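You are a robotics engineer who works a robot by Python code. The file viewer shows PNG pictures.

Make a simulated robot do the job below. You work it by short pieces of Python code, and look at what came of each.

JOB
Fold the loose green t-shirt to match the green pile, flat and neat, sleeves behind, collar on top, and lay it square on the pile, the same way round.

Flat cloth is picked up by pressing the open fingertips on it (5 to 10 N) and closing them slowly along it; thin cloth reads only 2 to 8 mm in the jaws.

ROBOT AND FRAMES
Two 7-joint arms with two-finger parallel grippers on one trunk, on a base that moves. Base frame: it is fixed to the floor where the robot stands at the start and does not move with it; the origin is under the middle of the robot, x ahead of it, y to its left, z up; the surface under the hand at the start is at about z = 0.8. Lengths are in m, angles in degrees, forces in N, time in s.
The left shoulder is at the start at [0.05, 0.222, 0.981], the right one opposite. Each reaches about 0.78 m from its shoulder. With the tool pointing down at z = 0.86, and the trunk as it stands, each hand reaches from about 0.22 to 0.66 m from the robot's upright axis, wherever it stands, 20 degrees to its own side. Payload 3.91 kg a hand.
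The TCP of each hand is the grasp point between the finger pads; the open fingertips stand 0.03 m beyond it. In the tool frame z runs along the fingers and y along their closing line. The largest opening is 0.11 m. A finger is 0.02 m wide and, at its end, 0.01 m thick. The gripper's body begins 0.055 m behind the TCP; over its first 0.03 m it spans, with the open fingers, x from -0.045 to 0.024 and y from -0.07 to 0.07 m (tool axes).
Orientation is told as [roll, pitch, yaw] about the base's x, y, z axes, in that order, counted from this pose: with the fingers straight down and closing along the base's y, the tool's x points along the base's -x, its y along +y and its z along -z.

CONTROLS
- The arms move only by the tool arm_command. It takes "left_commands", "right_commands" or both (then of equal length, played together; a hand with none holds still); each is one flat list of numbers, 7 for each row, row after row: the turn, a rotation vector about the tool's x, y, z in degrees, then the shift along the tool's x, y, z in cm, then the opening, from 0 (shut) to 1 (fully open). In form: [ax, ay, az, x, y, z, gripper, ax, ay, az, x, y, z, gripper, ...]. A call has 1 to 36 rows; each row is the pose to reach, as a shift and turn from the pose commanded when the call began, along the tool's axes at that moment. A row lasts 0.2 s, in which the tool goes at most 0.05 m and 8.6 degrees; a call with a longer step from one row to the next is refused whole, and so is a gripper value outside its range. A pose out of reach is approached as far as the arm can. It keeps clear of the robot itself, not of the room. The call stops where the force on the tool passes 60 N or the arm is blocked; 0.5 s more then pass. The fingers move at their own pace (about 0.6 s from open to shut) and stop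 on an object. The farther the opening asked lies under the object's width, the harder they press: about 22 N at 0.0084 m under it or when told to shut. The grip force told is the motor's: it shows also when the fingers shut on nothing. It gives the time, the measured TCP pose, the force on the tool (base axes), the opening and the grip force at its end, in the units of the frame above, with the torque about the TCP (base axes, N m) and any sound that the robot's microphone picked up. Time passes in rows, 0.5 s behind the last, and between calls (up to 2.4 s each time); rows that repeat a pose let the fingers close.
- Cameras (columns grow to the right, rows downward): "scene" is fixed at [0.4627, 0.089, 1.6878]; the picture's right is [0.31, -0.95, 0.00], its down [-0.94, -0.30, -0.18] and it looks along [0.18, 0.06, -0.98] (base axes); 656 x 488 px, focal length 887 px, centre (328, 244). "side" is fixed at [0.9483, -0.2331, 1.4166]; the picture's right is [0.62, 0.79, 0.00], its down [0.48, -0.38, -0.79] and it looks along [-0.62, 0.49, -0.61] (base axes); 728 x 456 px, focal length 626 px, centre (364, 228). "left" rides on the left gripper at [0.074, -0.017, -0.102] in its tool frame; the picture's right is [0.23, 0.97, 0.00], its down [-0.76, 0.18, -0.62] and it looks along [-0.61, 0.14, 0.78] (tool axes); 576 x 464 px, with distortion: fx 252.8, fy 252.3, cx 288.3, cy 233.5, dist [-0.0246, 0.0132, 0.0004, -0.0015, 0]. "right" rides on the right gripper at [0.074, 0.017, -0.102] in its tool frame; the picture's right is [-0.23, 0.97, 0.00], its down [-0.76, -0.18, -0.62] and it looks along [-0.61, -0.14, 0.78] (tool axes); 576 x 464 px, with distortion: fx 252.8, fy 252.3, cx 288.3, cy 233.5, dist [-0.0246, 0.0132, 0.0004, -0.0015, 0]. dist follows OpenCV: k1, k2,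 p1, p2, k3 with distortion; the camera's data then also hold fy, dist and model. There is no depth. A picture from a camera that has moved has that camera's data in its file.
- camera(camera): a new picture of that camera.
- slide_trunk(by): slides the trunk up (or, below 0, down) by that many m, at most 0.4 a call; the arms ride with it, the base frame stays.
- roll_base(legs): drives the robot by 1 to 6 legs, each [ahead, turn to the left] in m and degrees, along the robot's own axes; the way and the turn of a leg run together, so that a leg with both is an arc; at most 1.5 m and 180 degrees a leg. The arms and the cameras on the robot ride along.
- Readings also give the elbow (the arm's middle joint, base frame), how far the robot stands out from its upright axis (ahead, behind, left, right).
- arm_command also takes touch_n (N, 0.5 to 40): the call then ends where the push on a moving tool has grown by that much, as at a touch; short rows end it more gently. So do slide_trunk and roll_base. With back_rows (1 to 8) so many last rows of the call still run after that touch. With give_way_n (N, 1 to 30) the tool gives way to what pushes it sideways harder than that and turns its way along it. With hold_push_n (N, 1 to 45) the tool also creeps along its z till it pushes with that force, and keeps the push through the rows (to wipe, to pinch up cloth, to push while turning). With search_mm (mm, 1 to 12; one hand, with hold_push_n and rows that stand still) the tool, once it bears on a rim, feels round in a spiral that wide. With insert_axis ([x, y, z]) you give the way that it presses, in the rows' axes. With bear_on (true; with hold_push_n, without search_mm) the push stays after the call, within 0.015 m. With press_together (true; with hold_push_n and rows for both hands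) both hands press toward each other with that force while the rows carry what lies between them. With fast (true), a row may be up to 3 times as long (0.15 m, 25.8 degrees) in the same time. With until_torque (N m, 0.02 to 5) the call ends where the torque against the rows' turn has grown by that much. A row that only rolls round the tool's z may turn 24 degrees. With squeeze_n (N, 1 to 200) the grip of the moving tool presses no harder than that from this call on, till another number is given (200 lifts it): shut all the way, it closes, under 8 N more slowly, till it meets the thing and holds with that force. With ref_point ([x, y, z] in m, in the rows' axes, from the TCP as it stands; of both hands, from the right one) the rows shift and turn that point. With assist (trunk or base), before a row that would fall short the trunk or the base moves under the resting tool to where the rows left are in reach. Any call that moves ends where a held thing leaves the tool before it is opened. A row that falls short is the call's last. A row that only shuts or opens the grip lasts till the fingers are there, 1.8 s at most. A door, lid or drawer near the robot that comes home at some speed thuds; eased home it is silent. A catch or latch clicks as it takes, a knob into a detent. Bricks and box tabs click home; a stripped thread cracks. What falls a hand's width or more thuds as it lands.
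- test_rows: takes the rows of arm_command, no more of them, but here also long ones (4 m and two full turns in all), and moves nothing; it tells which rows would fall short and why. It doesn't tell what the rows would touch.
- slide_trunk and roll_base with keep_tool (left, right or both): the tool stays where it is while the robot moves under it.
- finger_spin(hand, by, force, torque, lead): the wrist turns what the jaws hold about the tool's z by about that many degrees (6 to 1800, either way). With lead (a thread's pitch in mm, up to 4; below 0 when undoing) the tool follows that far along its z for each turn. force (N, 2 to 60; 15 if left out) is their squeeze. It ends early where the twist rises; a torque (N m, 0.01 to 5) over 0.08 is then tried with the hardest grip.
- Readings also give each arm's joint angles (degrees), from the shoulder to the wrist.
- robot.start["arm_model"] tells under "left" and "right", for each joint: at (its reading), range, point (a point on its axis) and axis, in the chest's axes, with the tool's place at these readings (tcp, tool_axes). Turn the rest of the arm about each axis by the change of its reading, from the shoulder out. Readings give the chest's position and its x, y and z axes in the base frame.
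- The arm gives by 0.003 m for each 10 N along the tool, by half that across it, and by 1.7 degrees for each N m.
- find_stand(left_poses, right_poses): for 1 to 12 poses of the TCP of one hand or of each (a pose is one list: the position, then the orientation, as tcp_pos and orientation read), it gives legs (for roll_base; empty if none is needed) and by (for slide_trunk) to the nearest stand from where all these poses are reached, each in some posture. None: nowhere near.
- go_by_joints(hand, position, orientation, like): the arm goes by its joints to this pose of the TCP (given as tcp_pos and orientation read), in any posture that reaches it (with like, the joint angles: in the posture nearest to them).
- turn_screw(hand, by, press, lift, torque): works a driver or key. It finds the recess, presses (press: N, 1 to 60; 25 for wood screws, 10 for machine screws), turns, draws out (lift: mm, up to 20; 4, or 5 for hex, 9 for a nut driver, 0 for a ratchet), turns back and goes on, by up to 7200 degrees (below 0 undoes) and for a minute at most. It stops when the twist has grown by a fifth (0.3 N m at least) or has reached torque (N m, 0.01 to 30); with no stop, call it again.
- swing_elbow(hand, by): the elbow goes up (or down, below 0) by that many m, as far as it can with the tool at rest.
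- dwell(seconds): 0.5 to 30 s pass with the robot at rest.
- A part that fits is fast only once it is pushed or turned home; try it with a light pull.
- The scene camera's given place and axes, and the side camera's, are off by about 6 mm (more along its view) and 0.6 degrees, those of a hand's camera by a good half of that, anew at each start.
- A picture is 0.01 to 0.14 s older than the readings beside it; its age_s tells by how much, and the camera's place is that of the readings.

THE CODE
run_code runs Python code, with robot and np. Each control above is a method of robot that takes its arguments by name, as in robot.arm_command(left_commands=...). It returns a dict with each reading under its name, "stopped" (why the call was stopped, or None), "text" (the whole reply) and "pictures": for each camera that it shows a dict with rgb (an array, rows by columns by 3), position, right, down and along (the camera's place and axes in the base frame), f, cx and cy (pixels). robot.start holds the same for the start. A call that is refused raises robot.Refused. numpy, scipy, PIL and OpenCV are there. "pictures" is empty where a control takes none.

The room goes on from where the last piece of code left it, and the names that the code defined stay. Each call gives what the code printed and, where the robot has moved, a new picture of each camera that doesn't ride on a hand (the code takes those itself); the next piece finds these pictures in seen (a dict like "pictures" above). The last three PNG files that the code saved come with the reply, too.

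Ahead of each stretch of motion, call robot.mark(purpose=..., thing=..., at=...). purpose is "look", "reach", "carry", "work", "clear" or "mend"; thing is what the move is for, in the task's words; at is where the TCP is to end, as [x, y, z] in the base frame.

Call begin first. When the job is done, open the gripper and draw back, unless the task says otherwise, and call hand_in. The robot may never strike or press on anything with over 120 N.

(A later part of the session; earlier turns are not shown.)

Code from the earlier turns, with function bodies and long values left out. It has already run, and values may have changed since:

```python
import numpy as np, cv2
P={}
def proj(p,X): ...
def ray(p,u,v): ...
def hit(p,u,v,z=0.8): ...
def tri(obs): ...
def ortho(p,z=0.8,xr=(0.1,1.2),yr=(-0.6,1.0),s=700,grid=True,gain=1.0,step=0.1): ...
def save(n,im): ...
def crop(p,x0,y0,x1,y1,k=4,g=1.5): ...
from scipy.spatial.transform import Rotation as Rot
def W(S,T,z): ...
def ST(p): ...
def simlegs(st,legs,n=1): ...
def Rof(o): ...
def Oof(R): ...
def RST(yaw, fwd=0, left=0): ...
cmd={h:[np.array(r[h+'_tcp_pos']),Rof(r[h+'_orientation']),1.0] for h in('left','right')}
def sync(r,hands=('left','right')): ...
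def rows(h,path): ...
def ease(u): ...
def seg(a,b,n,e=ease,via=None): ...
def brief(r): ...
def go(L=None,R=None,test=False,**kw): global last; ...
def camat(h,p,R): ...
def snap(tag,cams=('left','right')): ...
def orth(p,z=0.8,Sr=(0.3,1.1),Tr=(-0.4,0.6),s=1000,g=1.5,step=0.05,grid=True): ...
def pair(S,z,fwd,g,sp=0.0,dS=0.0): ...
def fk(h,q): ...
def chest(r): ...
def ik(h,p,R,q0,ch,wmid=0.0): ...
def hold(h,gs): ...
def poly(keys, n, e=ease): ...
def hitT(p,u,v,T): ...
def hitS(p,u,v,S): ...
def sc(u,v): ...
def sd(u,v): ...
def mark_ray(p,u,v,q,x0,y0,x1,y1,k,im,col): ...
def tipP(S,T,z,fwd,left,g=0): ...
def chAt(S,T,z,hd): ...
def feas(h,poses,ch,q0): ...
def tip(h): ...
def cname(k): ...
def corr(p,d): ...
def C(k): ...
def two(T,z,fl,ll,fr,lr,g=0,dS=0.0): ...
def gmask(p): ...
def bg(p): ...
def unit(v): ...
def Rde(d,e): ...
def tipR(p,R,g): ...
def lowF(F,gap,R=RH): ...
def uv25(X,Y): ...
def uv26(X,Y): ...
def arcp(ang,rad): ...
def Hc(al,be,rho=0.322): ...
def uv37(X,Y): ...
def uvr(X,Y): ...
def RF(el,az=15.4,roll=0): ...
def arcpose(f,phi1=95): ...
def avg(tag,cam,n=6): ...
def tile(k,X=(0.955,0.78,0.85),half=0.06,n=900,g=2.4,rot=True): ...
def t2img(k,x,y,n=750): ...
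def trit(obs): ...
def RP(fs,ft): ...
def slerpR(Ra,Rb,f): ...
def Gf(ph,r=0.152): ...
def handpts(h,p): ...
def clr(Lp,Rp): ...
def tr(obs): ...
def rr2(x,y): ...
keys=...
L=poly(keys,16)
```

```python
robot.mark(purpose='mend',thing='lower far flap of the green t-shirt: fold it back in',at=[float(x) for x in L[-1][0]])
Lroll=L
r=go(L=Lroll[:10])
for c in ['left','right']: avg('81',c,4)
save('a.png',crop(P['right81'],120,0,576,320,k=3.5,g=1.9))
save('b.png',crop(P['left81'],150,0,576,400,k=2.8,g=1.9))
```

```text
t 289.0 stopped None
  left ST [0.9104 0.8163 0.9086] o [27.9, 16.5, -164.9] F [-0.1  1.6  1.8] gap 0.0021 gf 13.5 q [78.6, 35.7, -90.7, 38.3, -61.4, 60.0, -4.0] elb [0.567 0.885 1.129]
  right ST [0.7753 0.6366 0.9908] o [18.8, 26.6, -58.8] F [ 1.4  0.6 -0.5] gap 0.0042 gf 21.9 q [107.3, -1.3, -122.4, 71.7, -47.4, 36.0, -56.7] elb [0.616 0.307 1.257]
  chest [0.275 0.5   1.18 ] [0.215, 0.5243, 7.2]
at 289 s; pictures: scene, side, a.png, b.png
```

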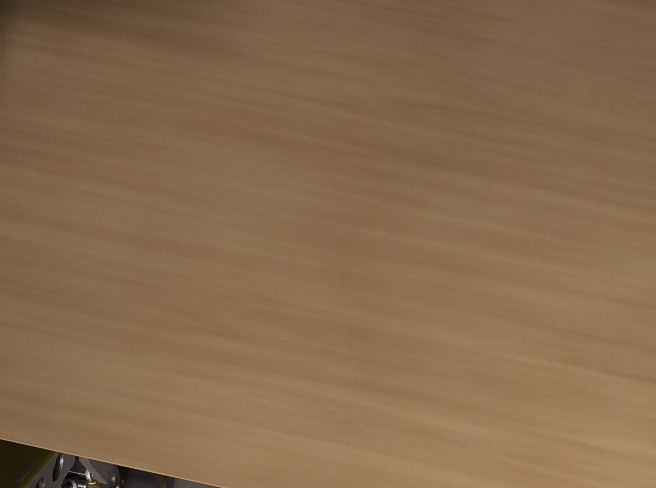

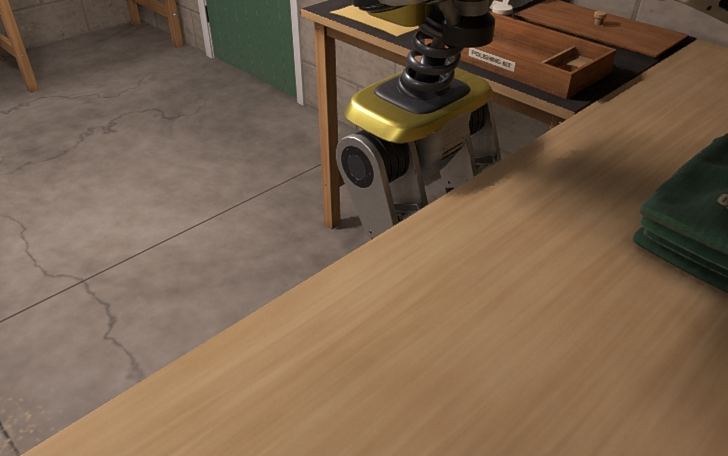

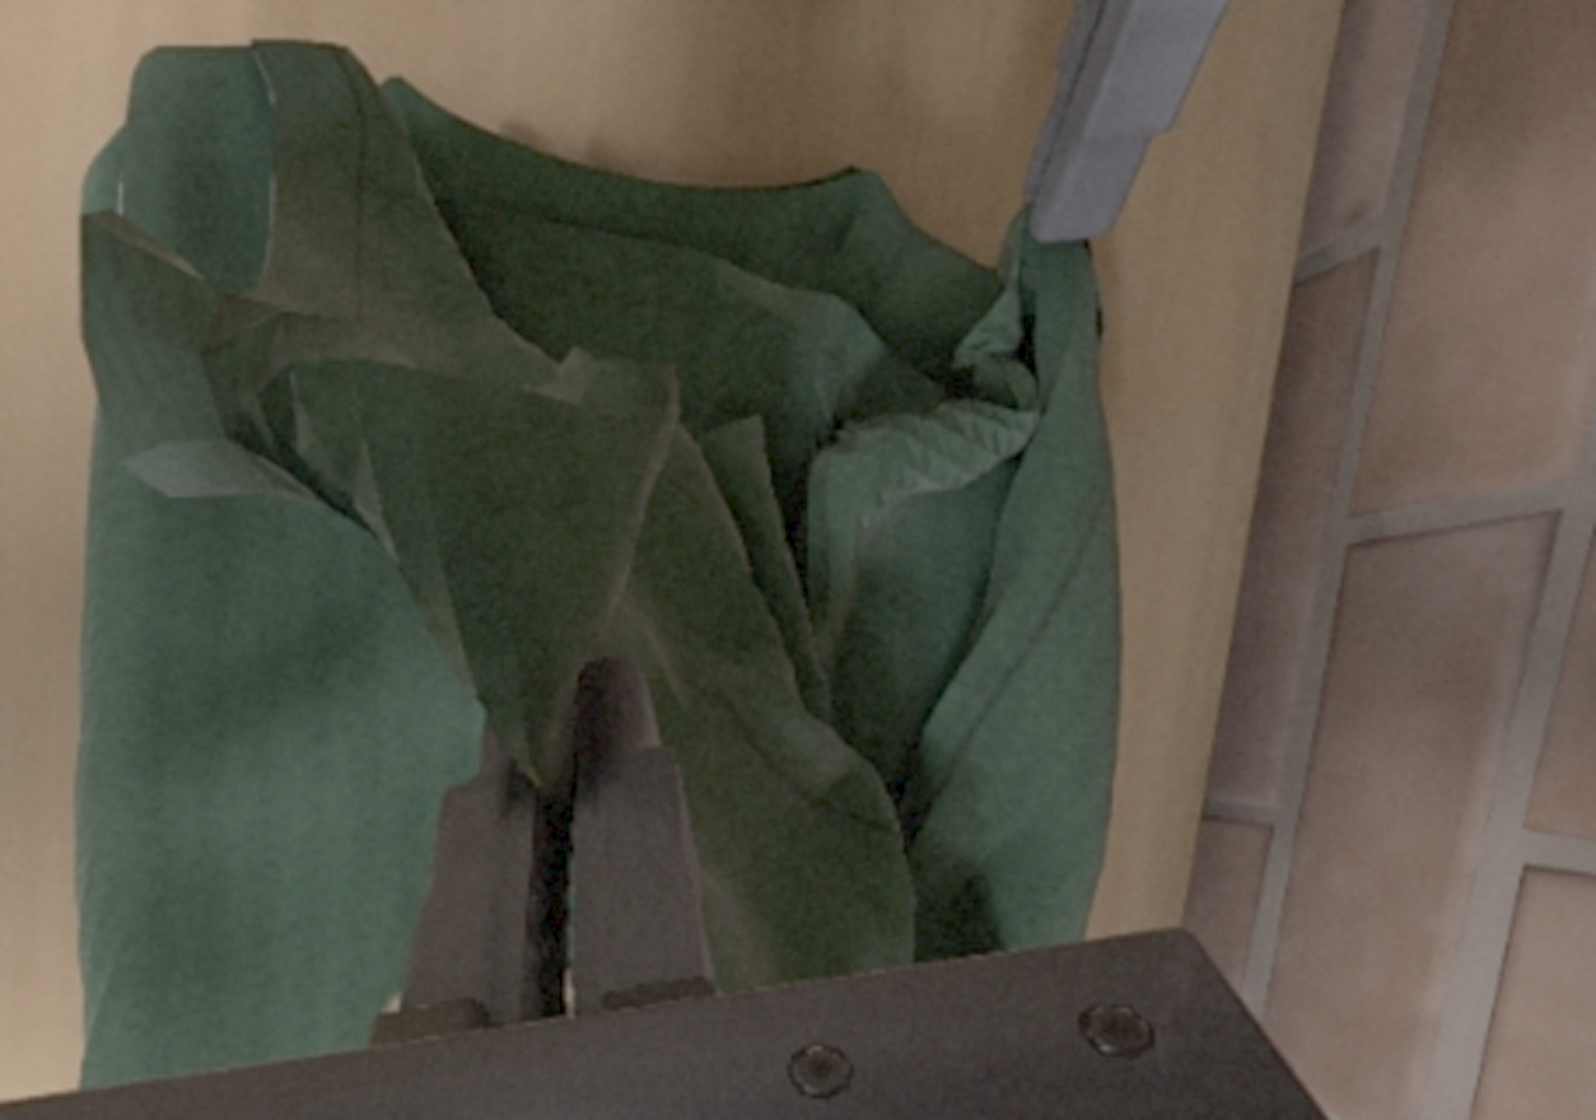

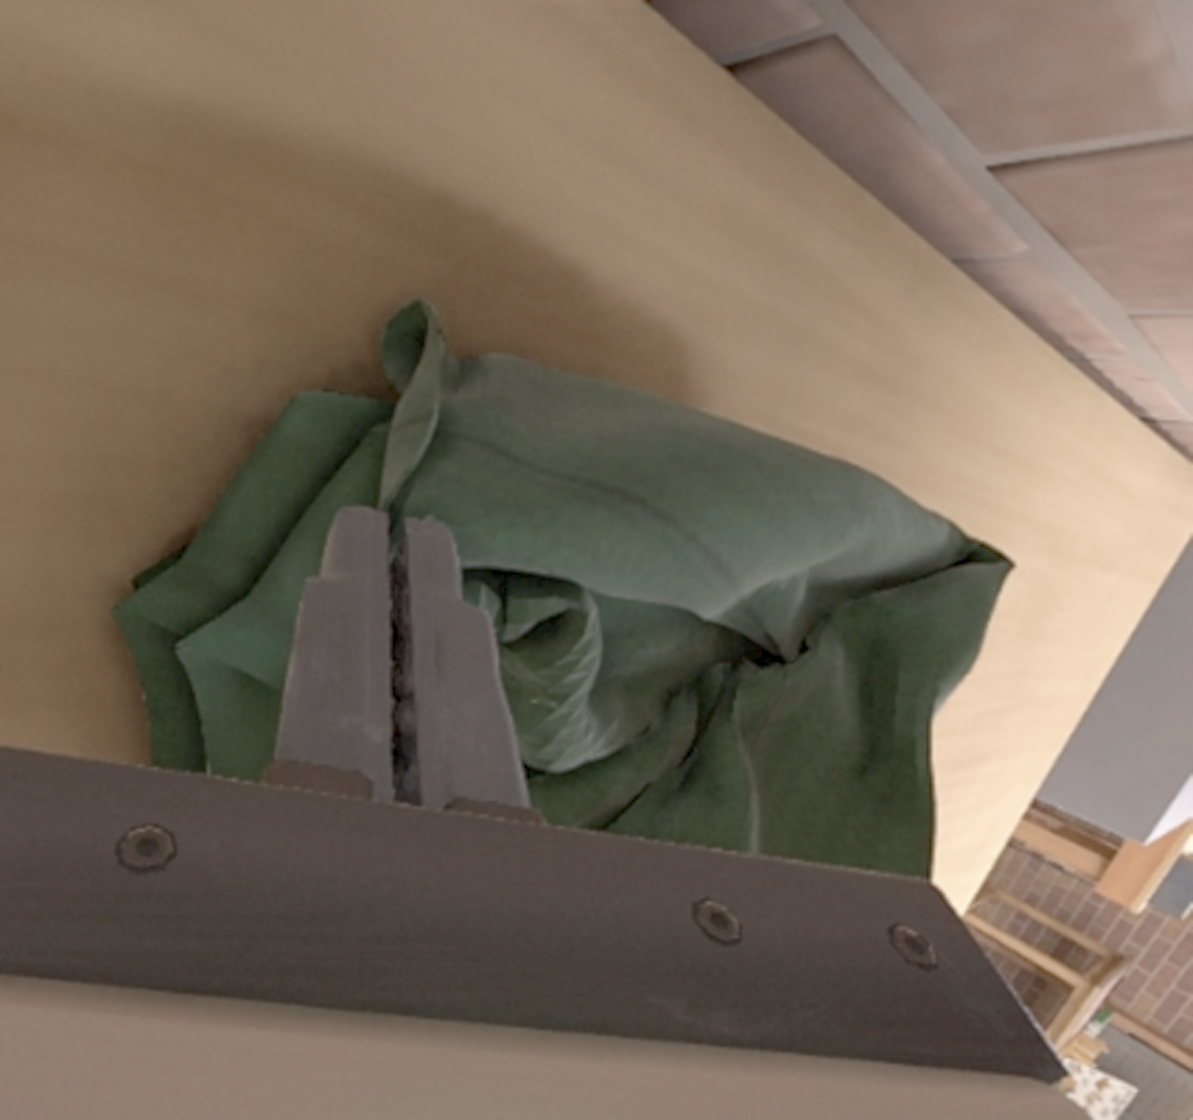

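```python
def rr(x,y): return (120+x/3.5,y/3.5)
def ll(x,y): return (150+x/2.8,y/2.8)
for a,b in [((820,455),(545,770)),((1035,420),(595,595)),((830,293),(180,648)),((858,170),(115,608)),((1100,320),(420,302)),((960,355),(510,640))]:
    print(a,b,tr([('right81',*rr(*a)),('left81',*ll(*b))]))
save('a.png',crop(P['right81'],320,30,460,280,k=6,g=2.0))
save('b.png',crop(P['left81'],180,90,520,320,k=5,g=2.0))
```

```text
(820, 455) (545, 770) (array([0.8558, 0.7264, 0.8769]), [[0.6, 0.6], [-0.7, 0.7]])
(1035, 420) (595, 595) (array([0.9147, 0.741 , 0.8863]), [[0.6, 0.3], [-0.7, 0.6]])
(830, 293) (180, 648) (array([0.8754, 0.8114, 0.8082]), [[-5.2, -8.4], [10.6, -8.8]])
(858, 170) (115, 608) (array([0.8839, 0.8401, 0.8174]), [[-0.9, -1.5], [1.9, -1.7]])
(1100, 320) (420, 302) (array([0.9683, 0.7895, 0.8461]), [[4.5, 2.1], [-6.4, 6.2]])
(960, 355) (510, 640) (array([0.8969, 0.7579, 0.877 ]), [[2.1, 1.6], [-2.8, 2.3]])
at 289 s; pictures: a.png, b.png
```

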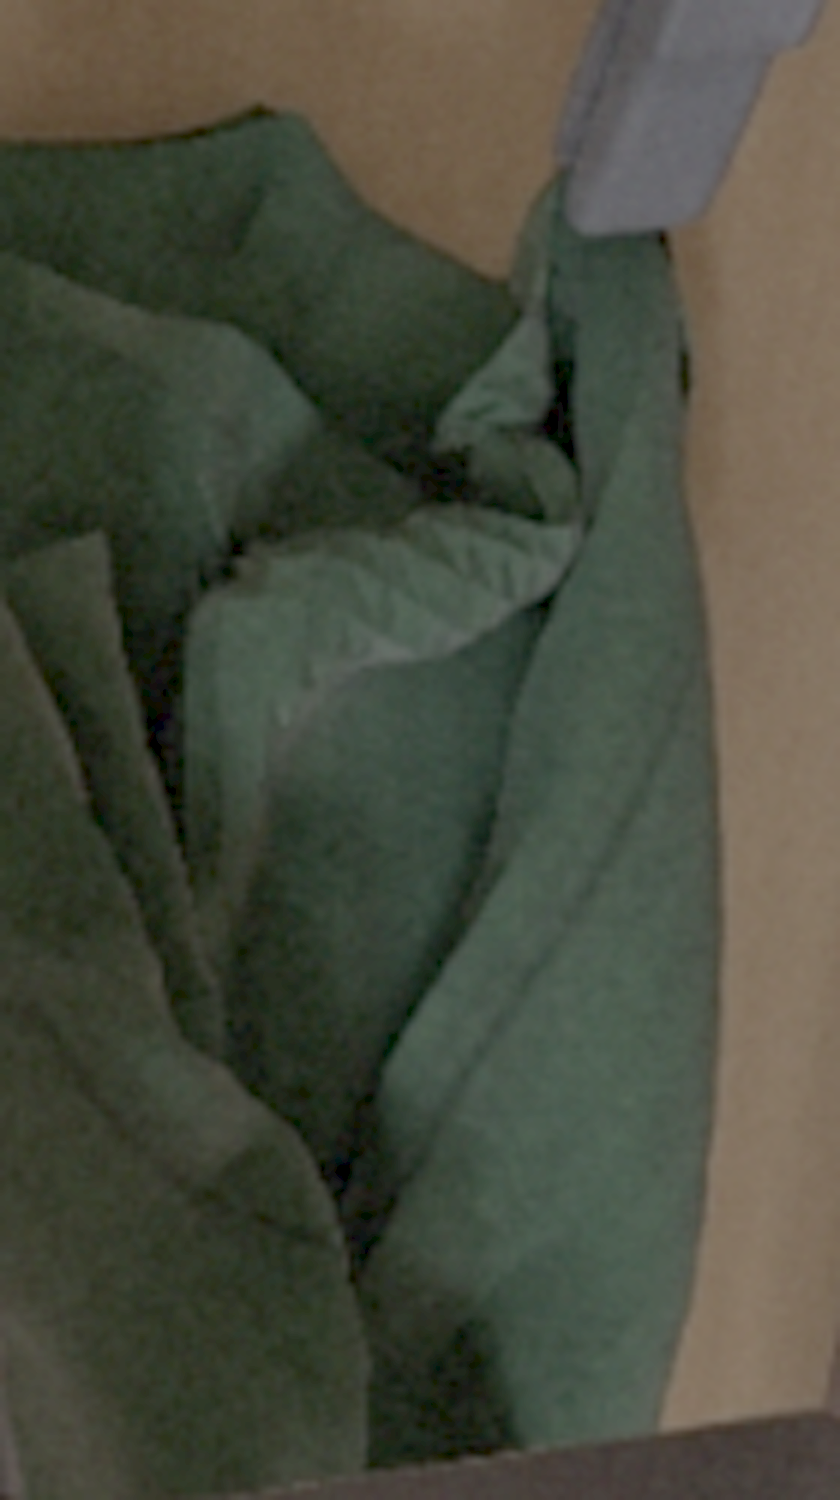

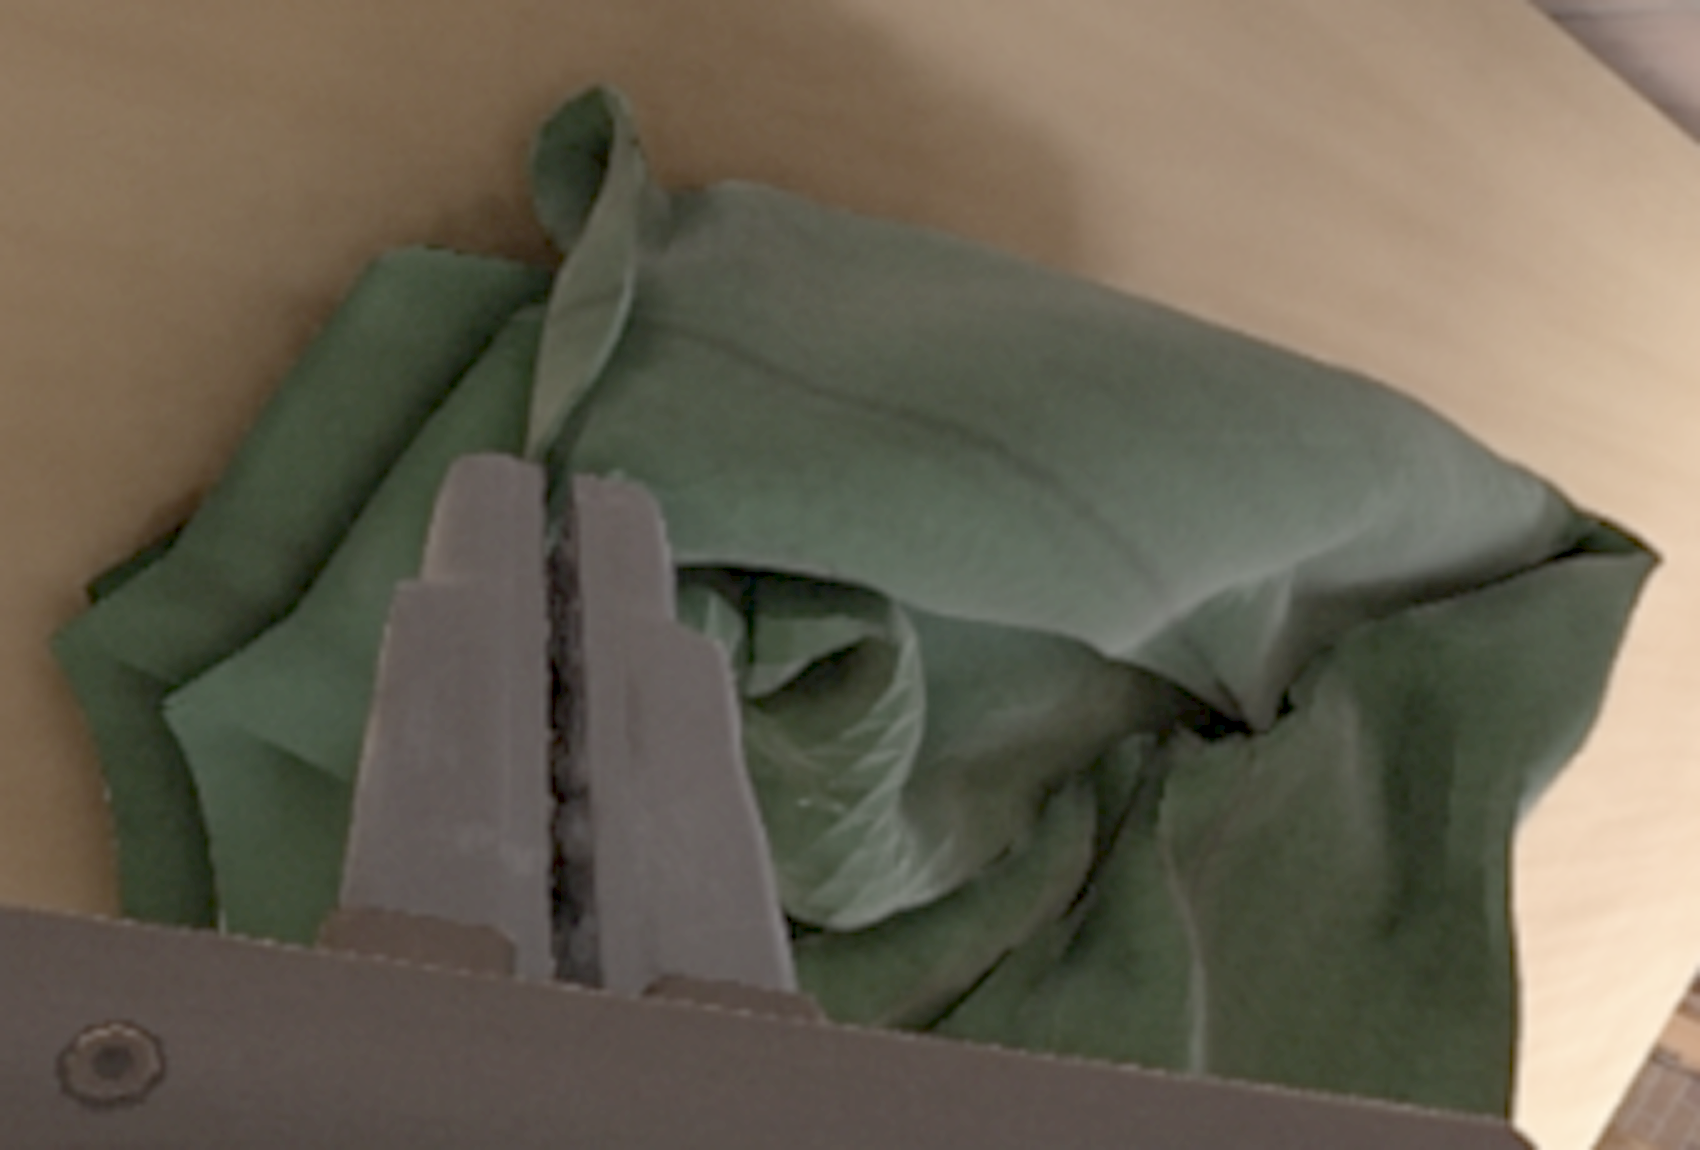

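```python
ks=[k for k in P if k[-2:] in ('73','74','75','76','77','78','79')]
print(ks)
for k in ks:
    if k.startswith('left'):
        p=P[k]; Rm=np.stack([p['right'],p['down'],p['along']],1)
        Rc=np.array([[0.23,0.97,0.0],[-0.76,0.18,-0.62],[-0.61,0.14,0.78]]).T
        Rt=Rm@np.linalg.inv(Rc); tcp=p['position']-Rt@np.array([0.074,-0.017,-0.102])
        print(k,np.round(ST(tcp+0.03*Rt[:,2]),3))
ims=[crop(P[k],280,0,560,300,k=2,g=1.9) for k in ks if k.startswith('right')]
ims=ims[-6:]
while len(ims)<6: ims.append(np.zeros_like(ims[0]))
save('a.png',np.vstack([np.hstack(ims[:3]),np.hstack(ims[3:])]))
ims=[crop(P[k],150,30,550,330,k=1.5,g=1.9) for k in ks if k.startswith('left')]
ims=ims[-6:]
while len(ims)<6: ims.append(np.zeros_like(ims[0]))
save('b.png',np.vstack([np.hstack(ims[:3]),np.hstack(ims[3:])]))
```

```text
['left73', 'right73', 'left74', 'right74', 'left75', 'right75', 'left76', 'right76', 'left77', 'right77', 'left78', 'right78', 'left79', 'right79']
left73 [0.833 0.77  0.881]
left74 [0.936 0.785 0.891]
left75 [0.943 0.792 0.873]
left76 [1.009 0.76  0.953]
left77 [0.864 0.781 0.876]
left78 [0.847 0.79  0.871]
left79 [1.021 0.771 0.89 ]
at 289 s; pictures: a.png, b.png
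```

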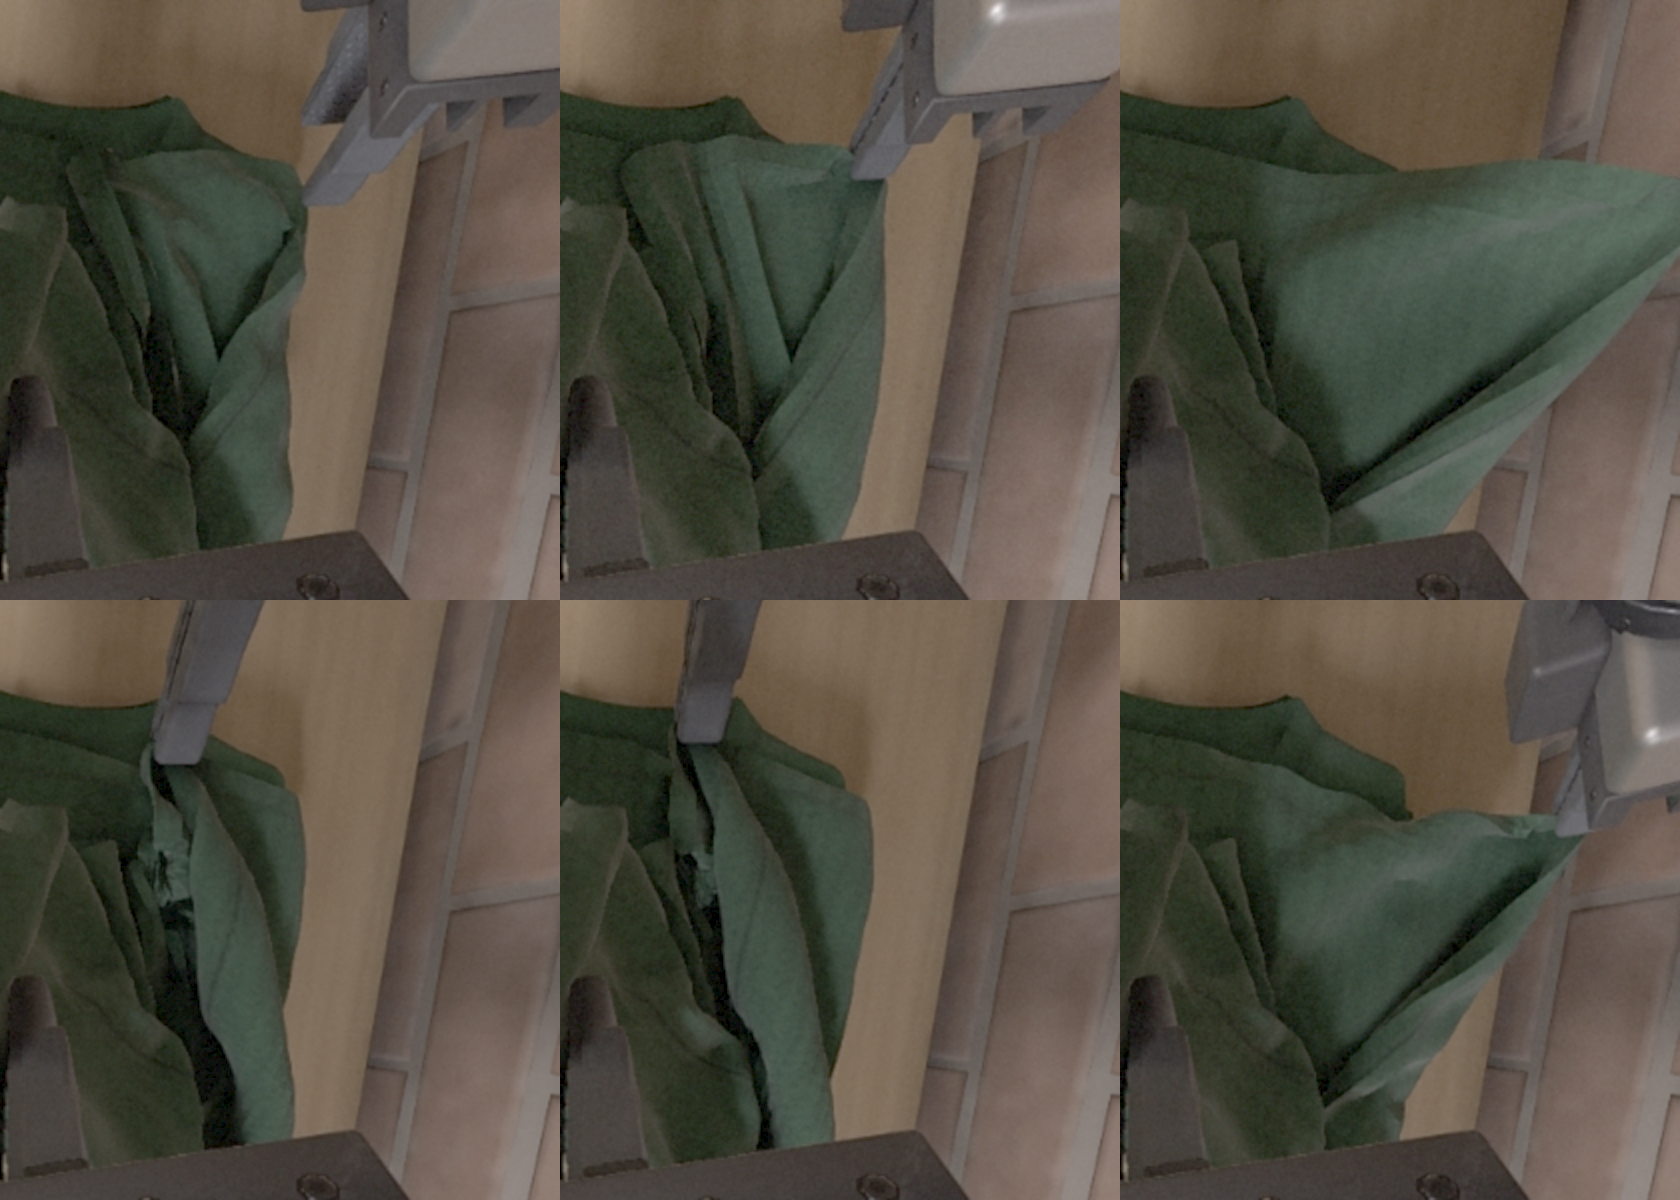

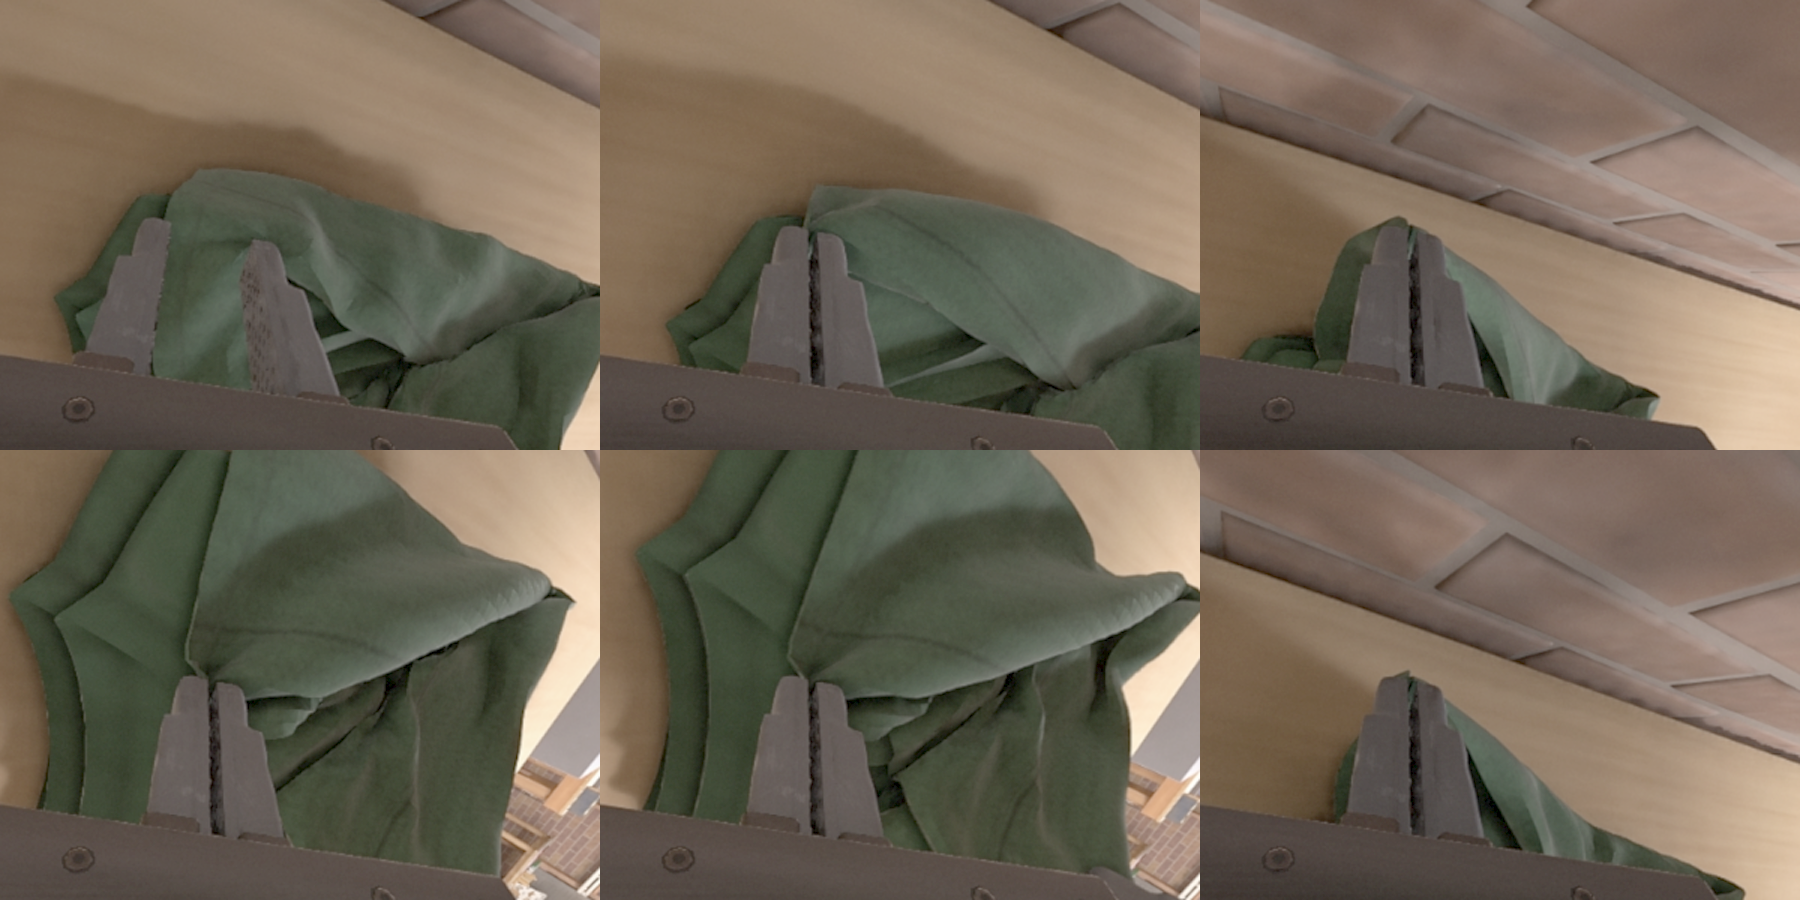

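```python
keys=[list(cmd['left']),tipR((0.965,0.795,0.925),RP(42,32),0),tipR((0.995,0.785,0.953),RP(62,38),0)]
L1=poly(keys,9)
keys2=[L1[-1],tipR((0.975,0.787,0.960),RP(76,45),0),tipR((0.95,0.79,0.960),RP(79,50),0),tipR((0.92,0.793,0.948),RP(76,50),0)]
L2=poly(keys2,8)
keys3=[L2[-1],tipR((0.895,0.796,0.92),RP(66,45),0),tipR((0.88,0.798,0.882),RP(50,40),0)]
L3=poly(keys3,8)
L=L1+L2+L3
print(robot.test_rows(left_commands=rows('left',L))['text'])
print(clr(L,[cmd['right']]*len(L)))
for a,b in zip([cmd['left']]+L[:-1],L):
    t=ST(b[0]+0.03*b[1][:,2]); print(np.round(t,3), round(np.linalg.norm(t-np.array([0.955,0.475,0.87])),3), round(np.degrees(Rot.from_matrix(a[1].T@b[1]).magnitude()),1), round(ST(handpts('left',b))[:,2].min(),3) if ST(handpts('left',b)).ndim==2 else '')
```

```text
every row is in reach
[0.125, 0.126, 0.128, 0.13, 0.132, 0.134, 0.13, 0.126, 0.123, 0.12, 0.11, 0.1, 0.094, 0.09, 0.089, 0.089, 0.088, 0.087, 0.087, 0.087, 0.089, 0.093, 0.098, 0.101, 0.104]
Traceback (most recent call last):
  File "code148", line 11, in <module>
    t=ST(b[0]+0.03*b[1][:,2]); print(np.round(t,3), round(np.linalg.norm(t-np.array([0.955,0.475,0.87])),3), round(np.degrees(Rot.from_matrix(a[1].T@b[1]).magnitude()),1), round(ST(handpts('left',b))[:,2].min(),3) if ST(handpts('left',b)).ndim==2 else '')
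                                                                                                                                                                                                                         ~~^^^^^^^^^^^^^^^^^^^
  File "code5", line 6, in ST
    def ST(p): return RT.T@np.asarray(p,float)
                      ~~~~^~~~~~~~~~~~~~~~~~~~
ValueError: matmul: Input operand 1 has a mismatch in its core dimension 0, with gufunc signature (n?,k),(k,m?)->(n?,m?) (size 168 is different from 3)
at 289 s; pictures: scene, side
```

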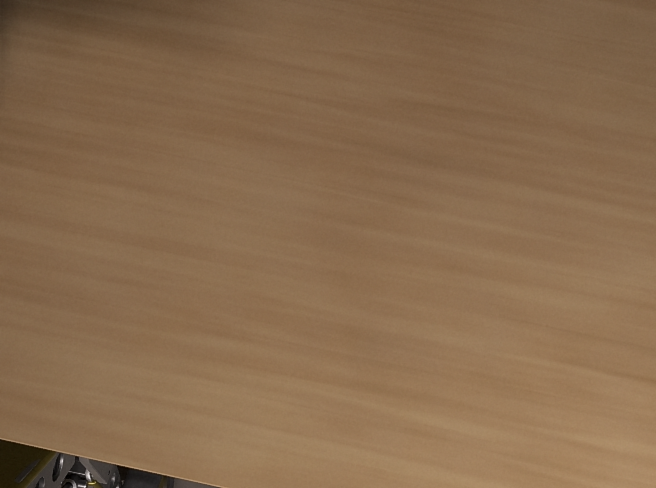

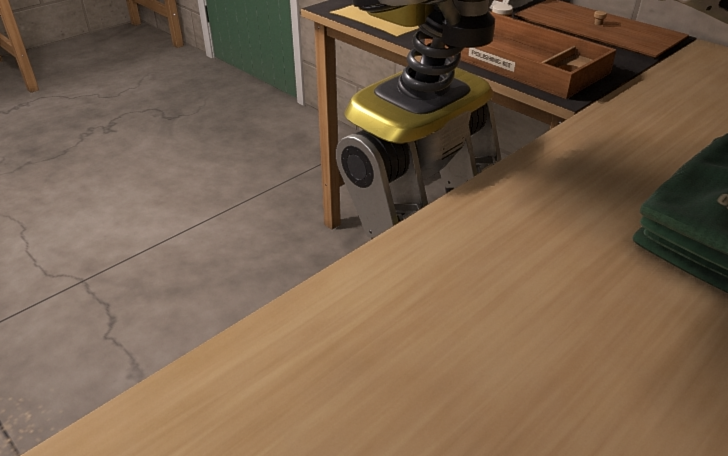

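```python
robot.mark(purpose='mend',thing='lower far flap of the green t-shirt: draw the curl out of its hem',at=[float(x) for x in L1[-1][0]])
r=go(L=L1)
for c in ['left','right']: avg('82',c,4)
save('a.png',crop(P['right82'],220,0,576,320,k=3.5,g=1.9))
save('b.png',crop(P['left82'],150,0,576,400,k=2,g=1.9))
```

```text
t 291.5 stopped None
  left ST [0.9706 0.7965 0.9634] o [53.8, 40.7, -131.7] F [0.1 2.2 0.5] gap 0.0021 gf 13.6 q [76.5, 43.7, -92.6, 60.0, -65.4, 12.9, 13.7] elb [0.541 0.918 1.125]
  right ST [0.7752 0.6366 0.9909] o [18.8, 26.6, -58.7] F [ 1.4  0.5 -0.5] gap 0.0042 gf 21.4 q [107.3, -1.3, -122.4, 71.7, -47.4, 36.1, -56.6] elb [0.616 0.307 1.257]
  chest [0.275 0.5   1.179] [0.215, 0.5243, 7.3]
at 292 s; pictures: scene, side, a.png, b.png
```

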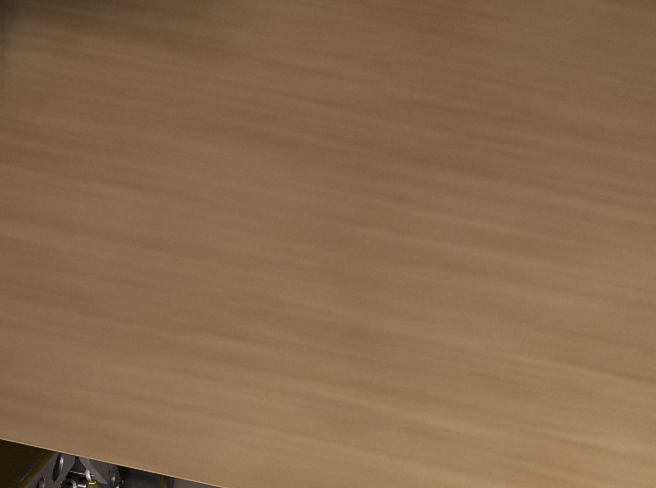

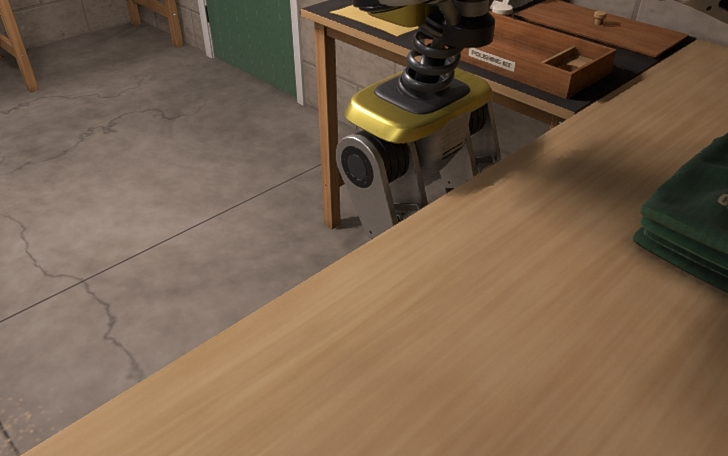

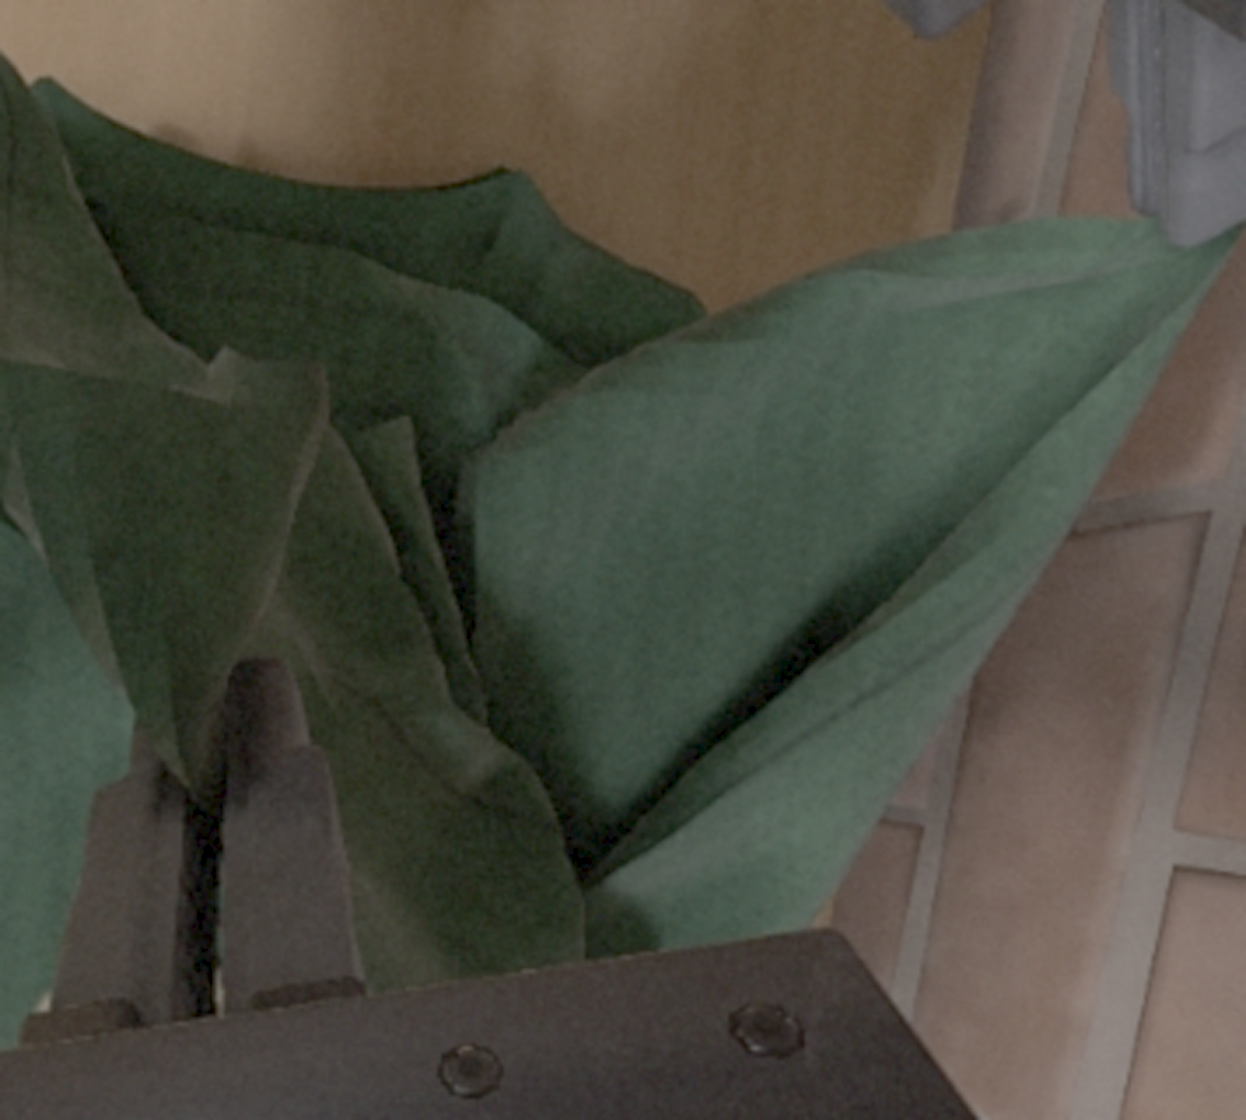

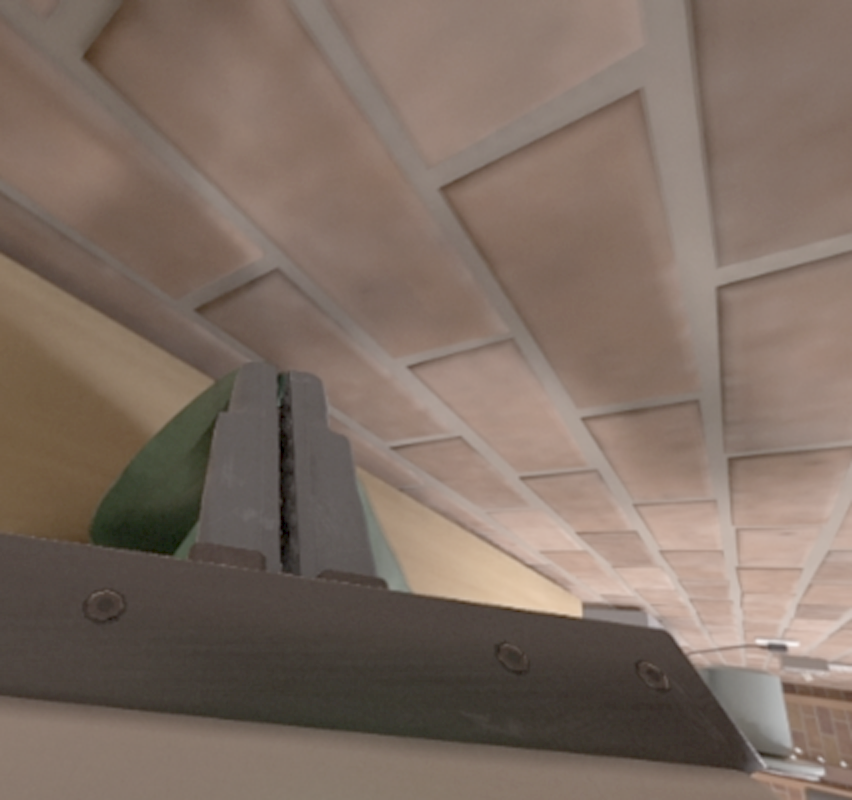

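```python
avg('82','right',12)
def enh(p,box,k=6,lo=8,hi=75):
    x0,y0,x1,y1=box
    im=p['rgb'][y0:y1,x0:x1].astype(np.float32)
    im=cv2.GaussianBlur(im,(0,0),0.6)
    im=cv2.resize(im,None,fx=k,fy=k,interpolation=cv2.INTER_CUBIC)
    return (np.clip((im-lo)/(hi-lo),0,1)**0.6*255).astype(np.uint8)
box=(230,30,450,230)
save('a.png',np.vstack([np.hstack([enh(P['right74'],box,4),enh(P['right76'],box,4)]),np.hstack([enh(P['right80'],box,4),enh(P['right82'],box,4)])]))
```

```text
at 292 s; pictures: a.png
```

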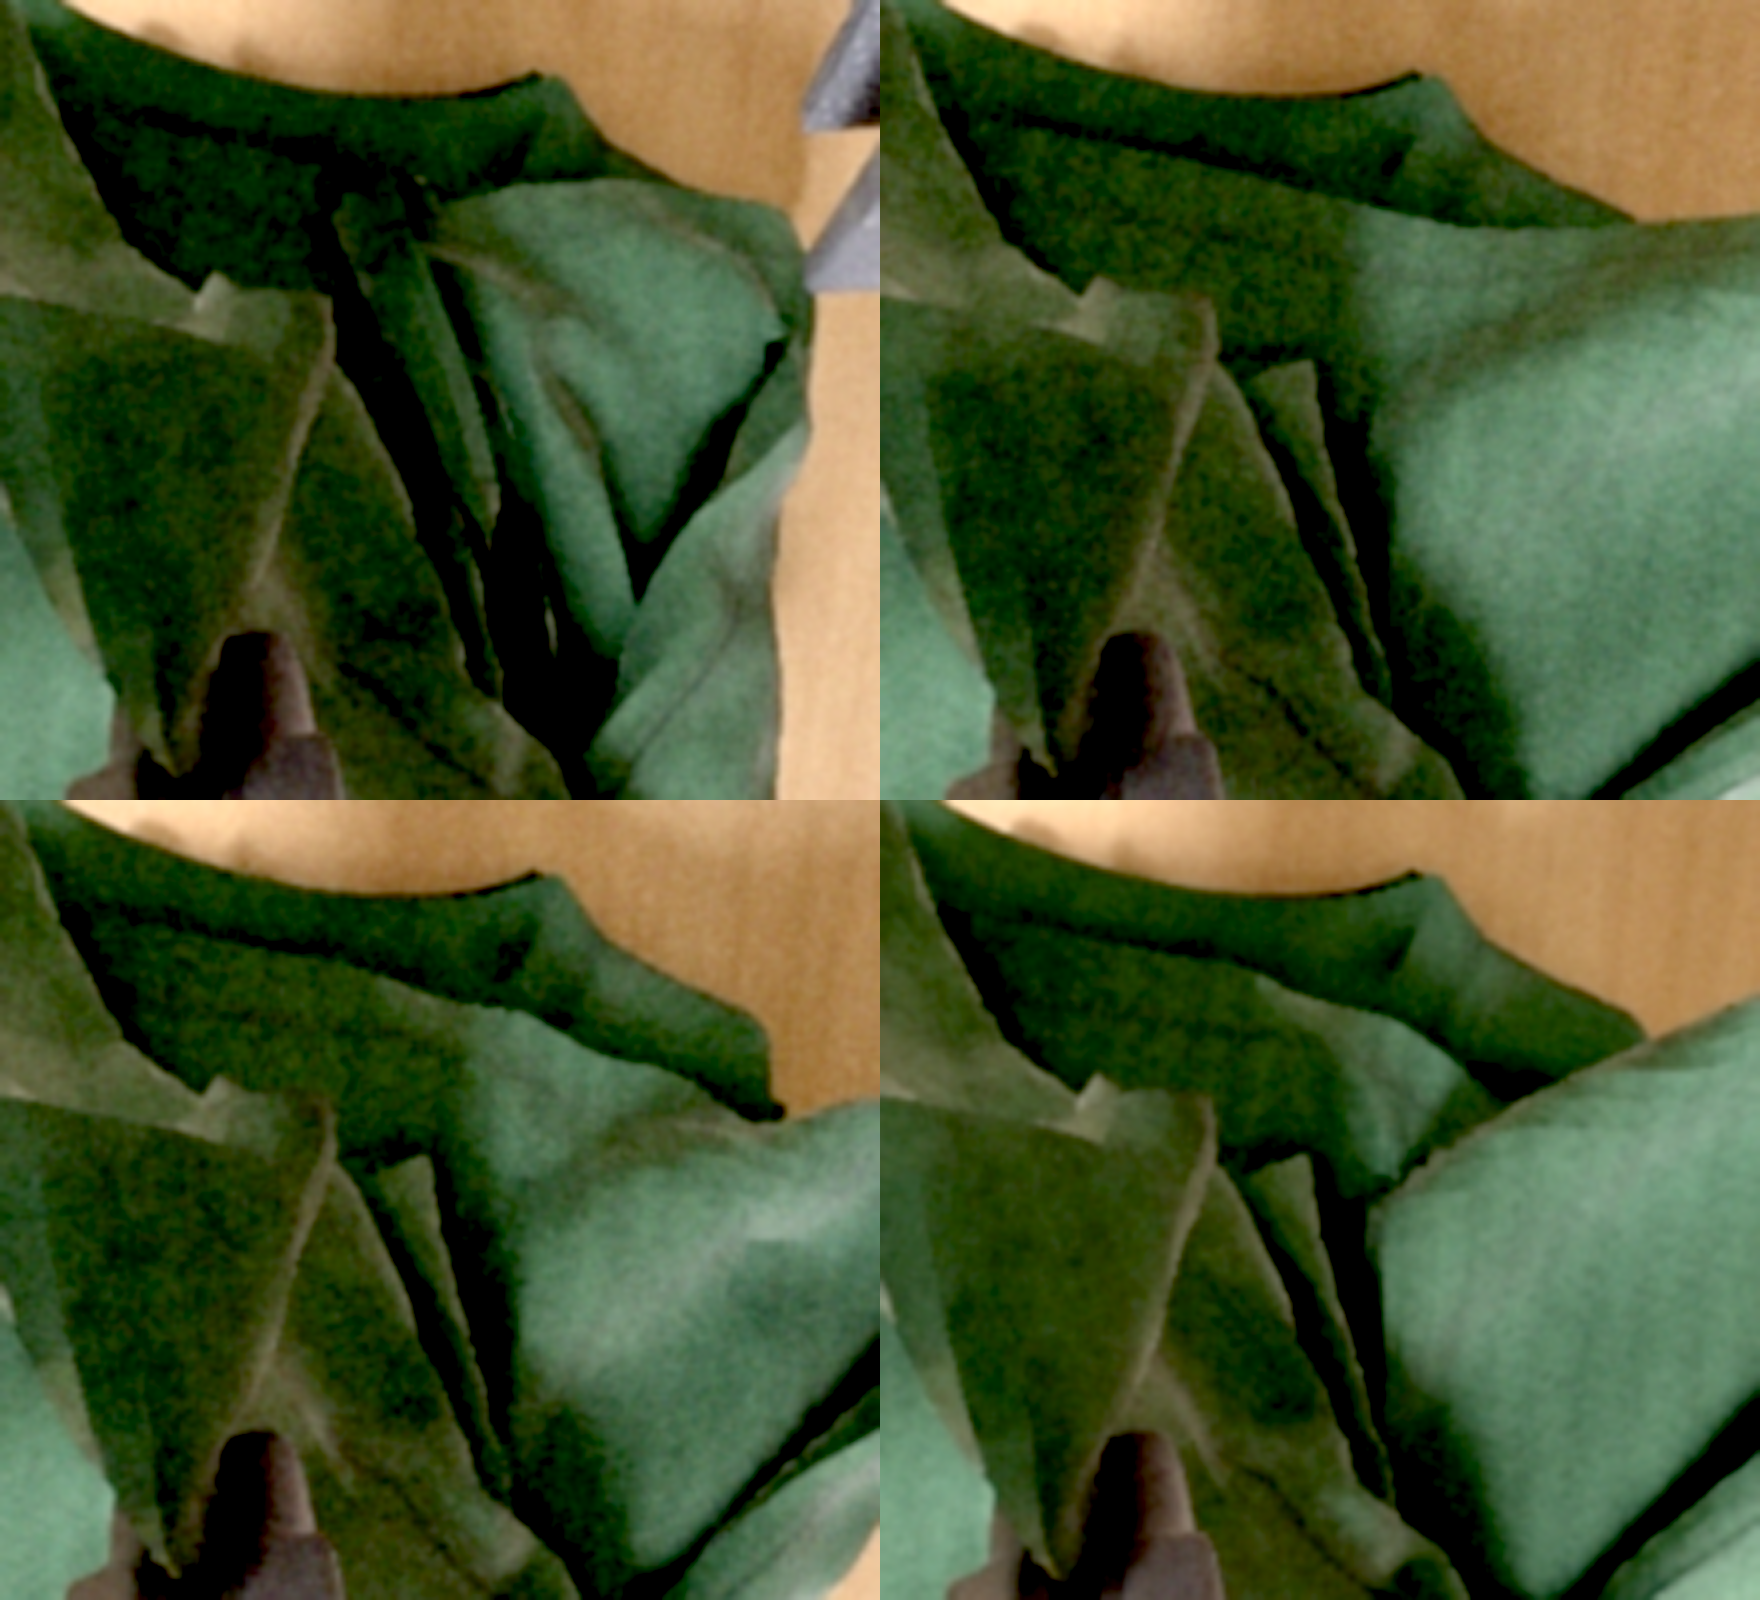

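```python
robot.mark(purpose='mend',thing='lower far flap of the green t-shirt: fold it back in',at=[float(x) for x in L3[-1][0]])
r=go(L=L2)
for c in ['left','right']: avg('83',c,6)
save('a.png',crop(P['right83'],220,0,576,320,k=3.5,g=1.9))
save('b.png',crop(P['left83'],150,0,576,400,k=2,g=1.9))
```

```text
t 294.3 stopped None
  left ST [0.8922 0.8018 0.9527] o [72.2, 37.1, -111.0] F [-1.   1.8 -1.3] gap 0.0021 gf 13.9 q [88.0, 55.0, -122.7, 87.2, -51.5, -24.4, 20.0] elb [0.502 0.96  1.161]
  right ST [0.7754 0.6366 0.9908] o [18.8, 26.6, -58.8] F [ 1.6  0.3 -0.3] gap 0.0042 gf 21.8 q [107.4, -1.3, -122.3, 71.7, -47.4, 36.1, -56.6] elb [0.616 0.307 1.257]
  chest [0.275 0.5   1.178] [0.215, 0.5243, 7.2]
at 295 s; pictures: scene, side, a.png, b.png
```

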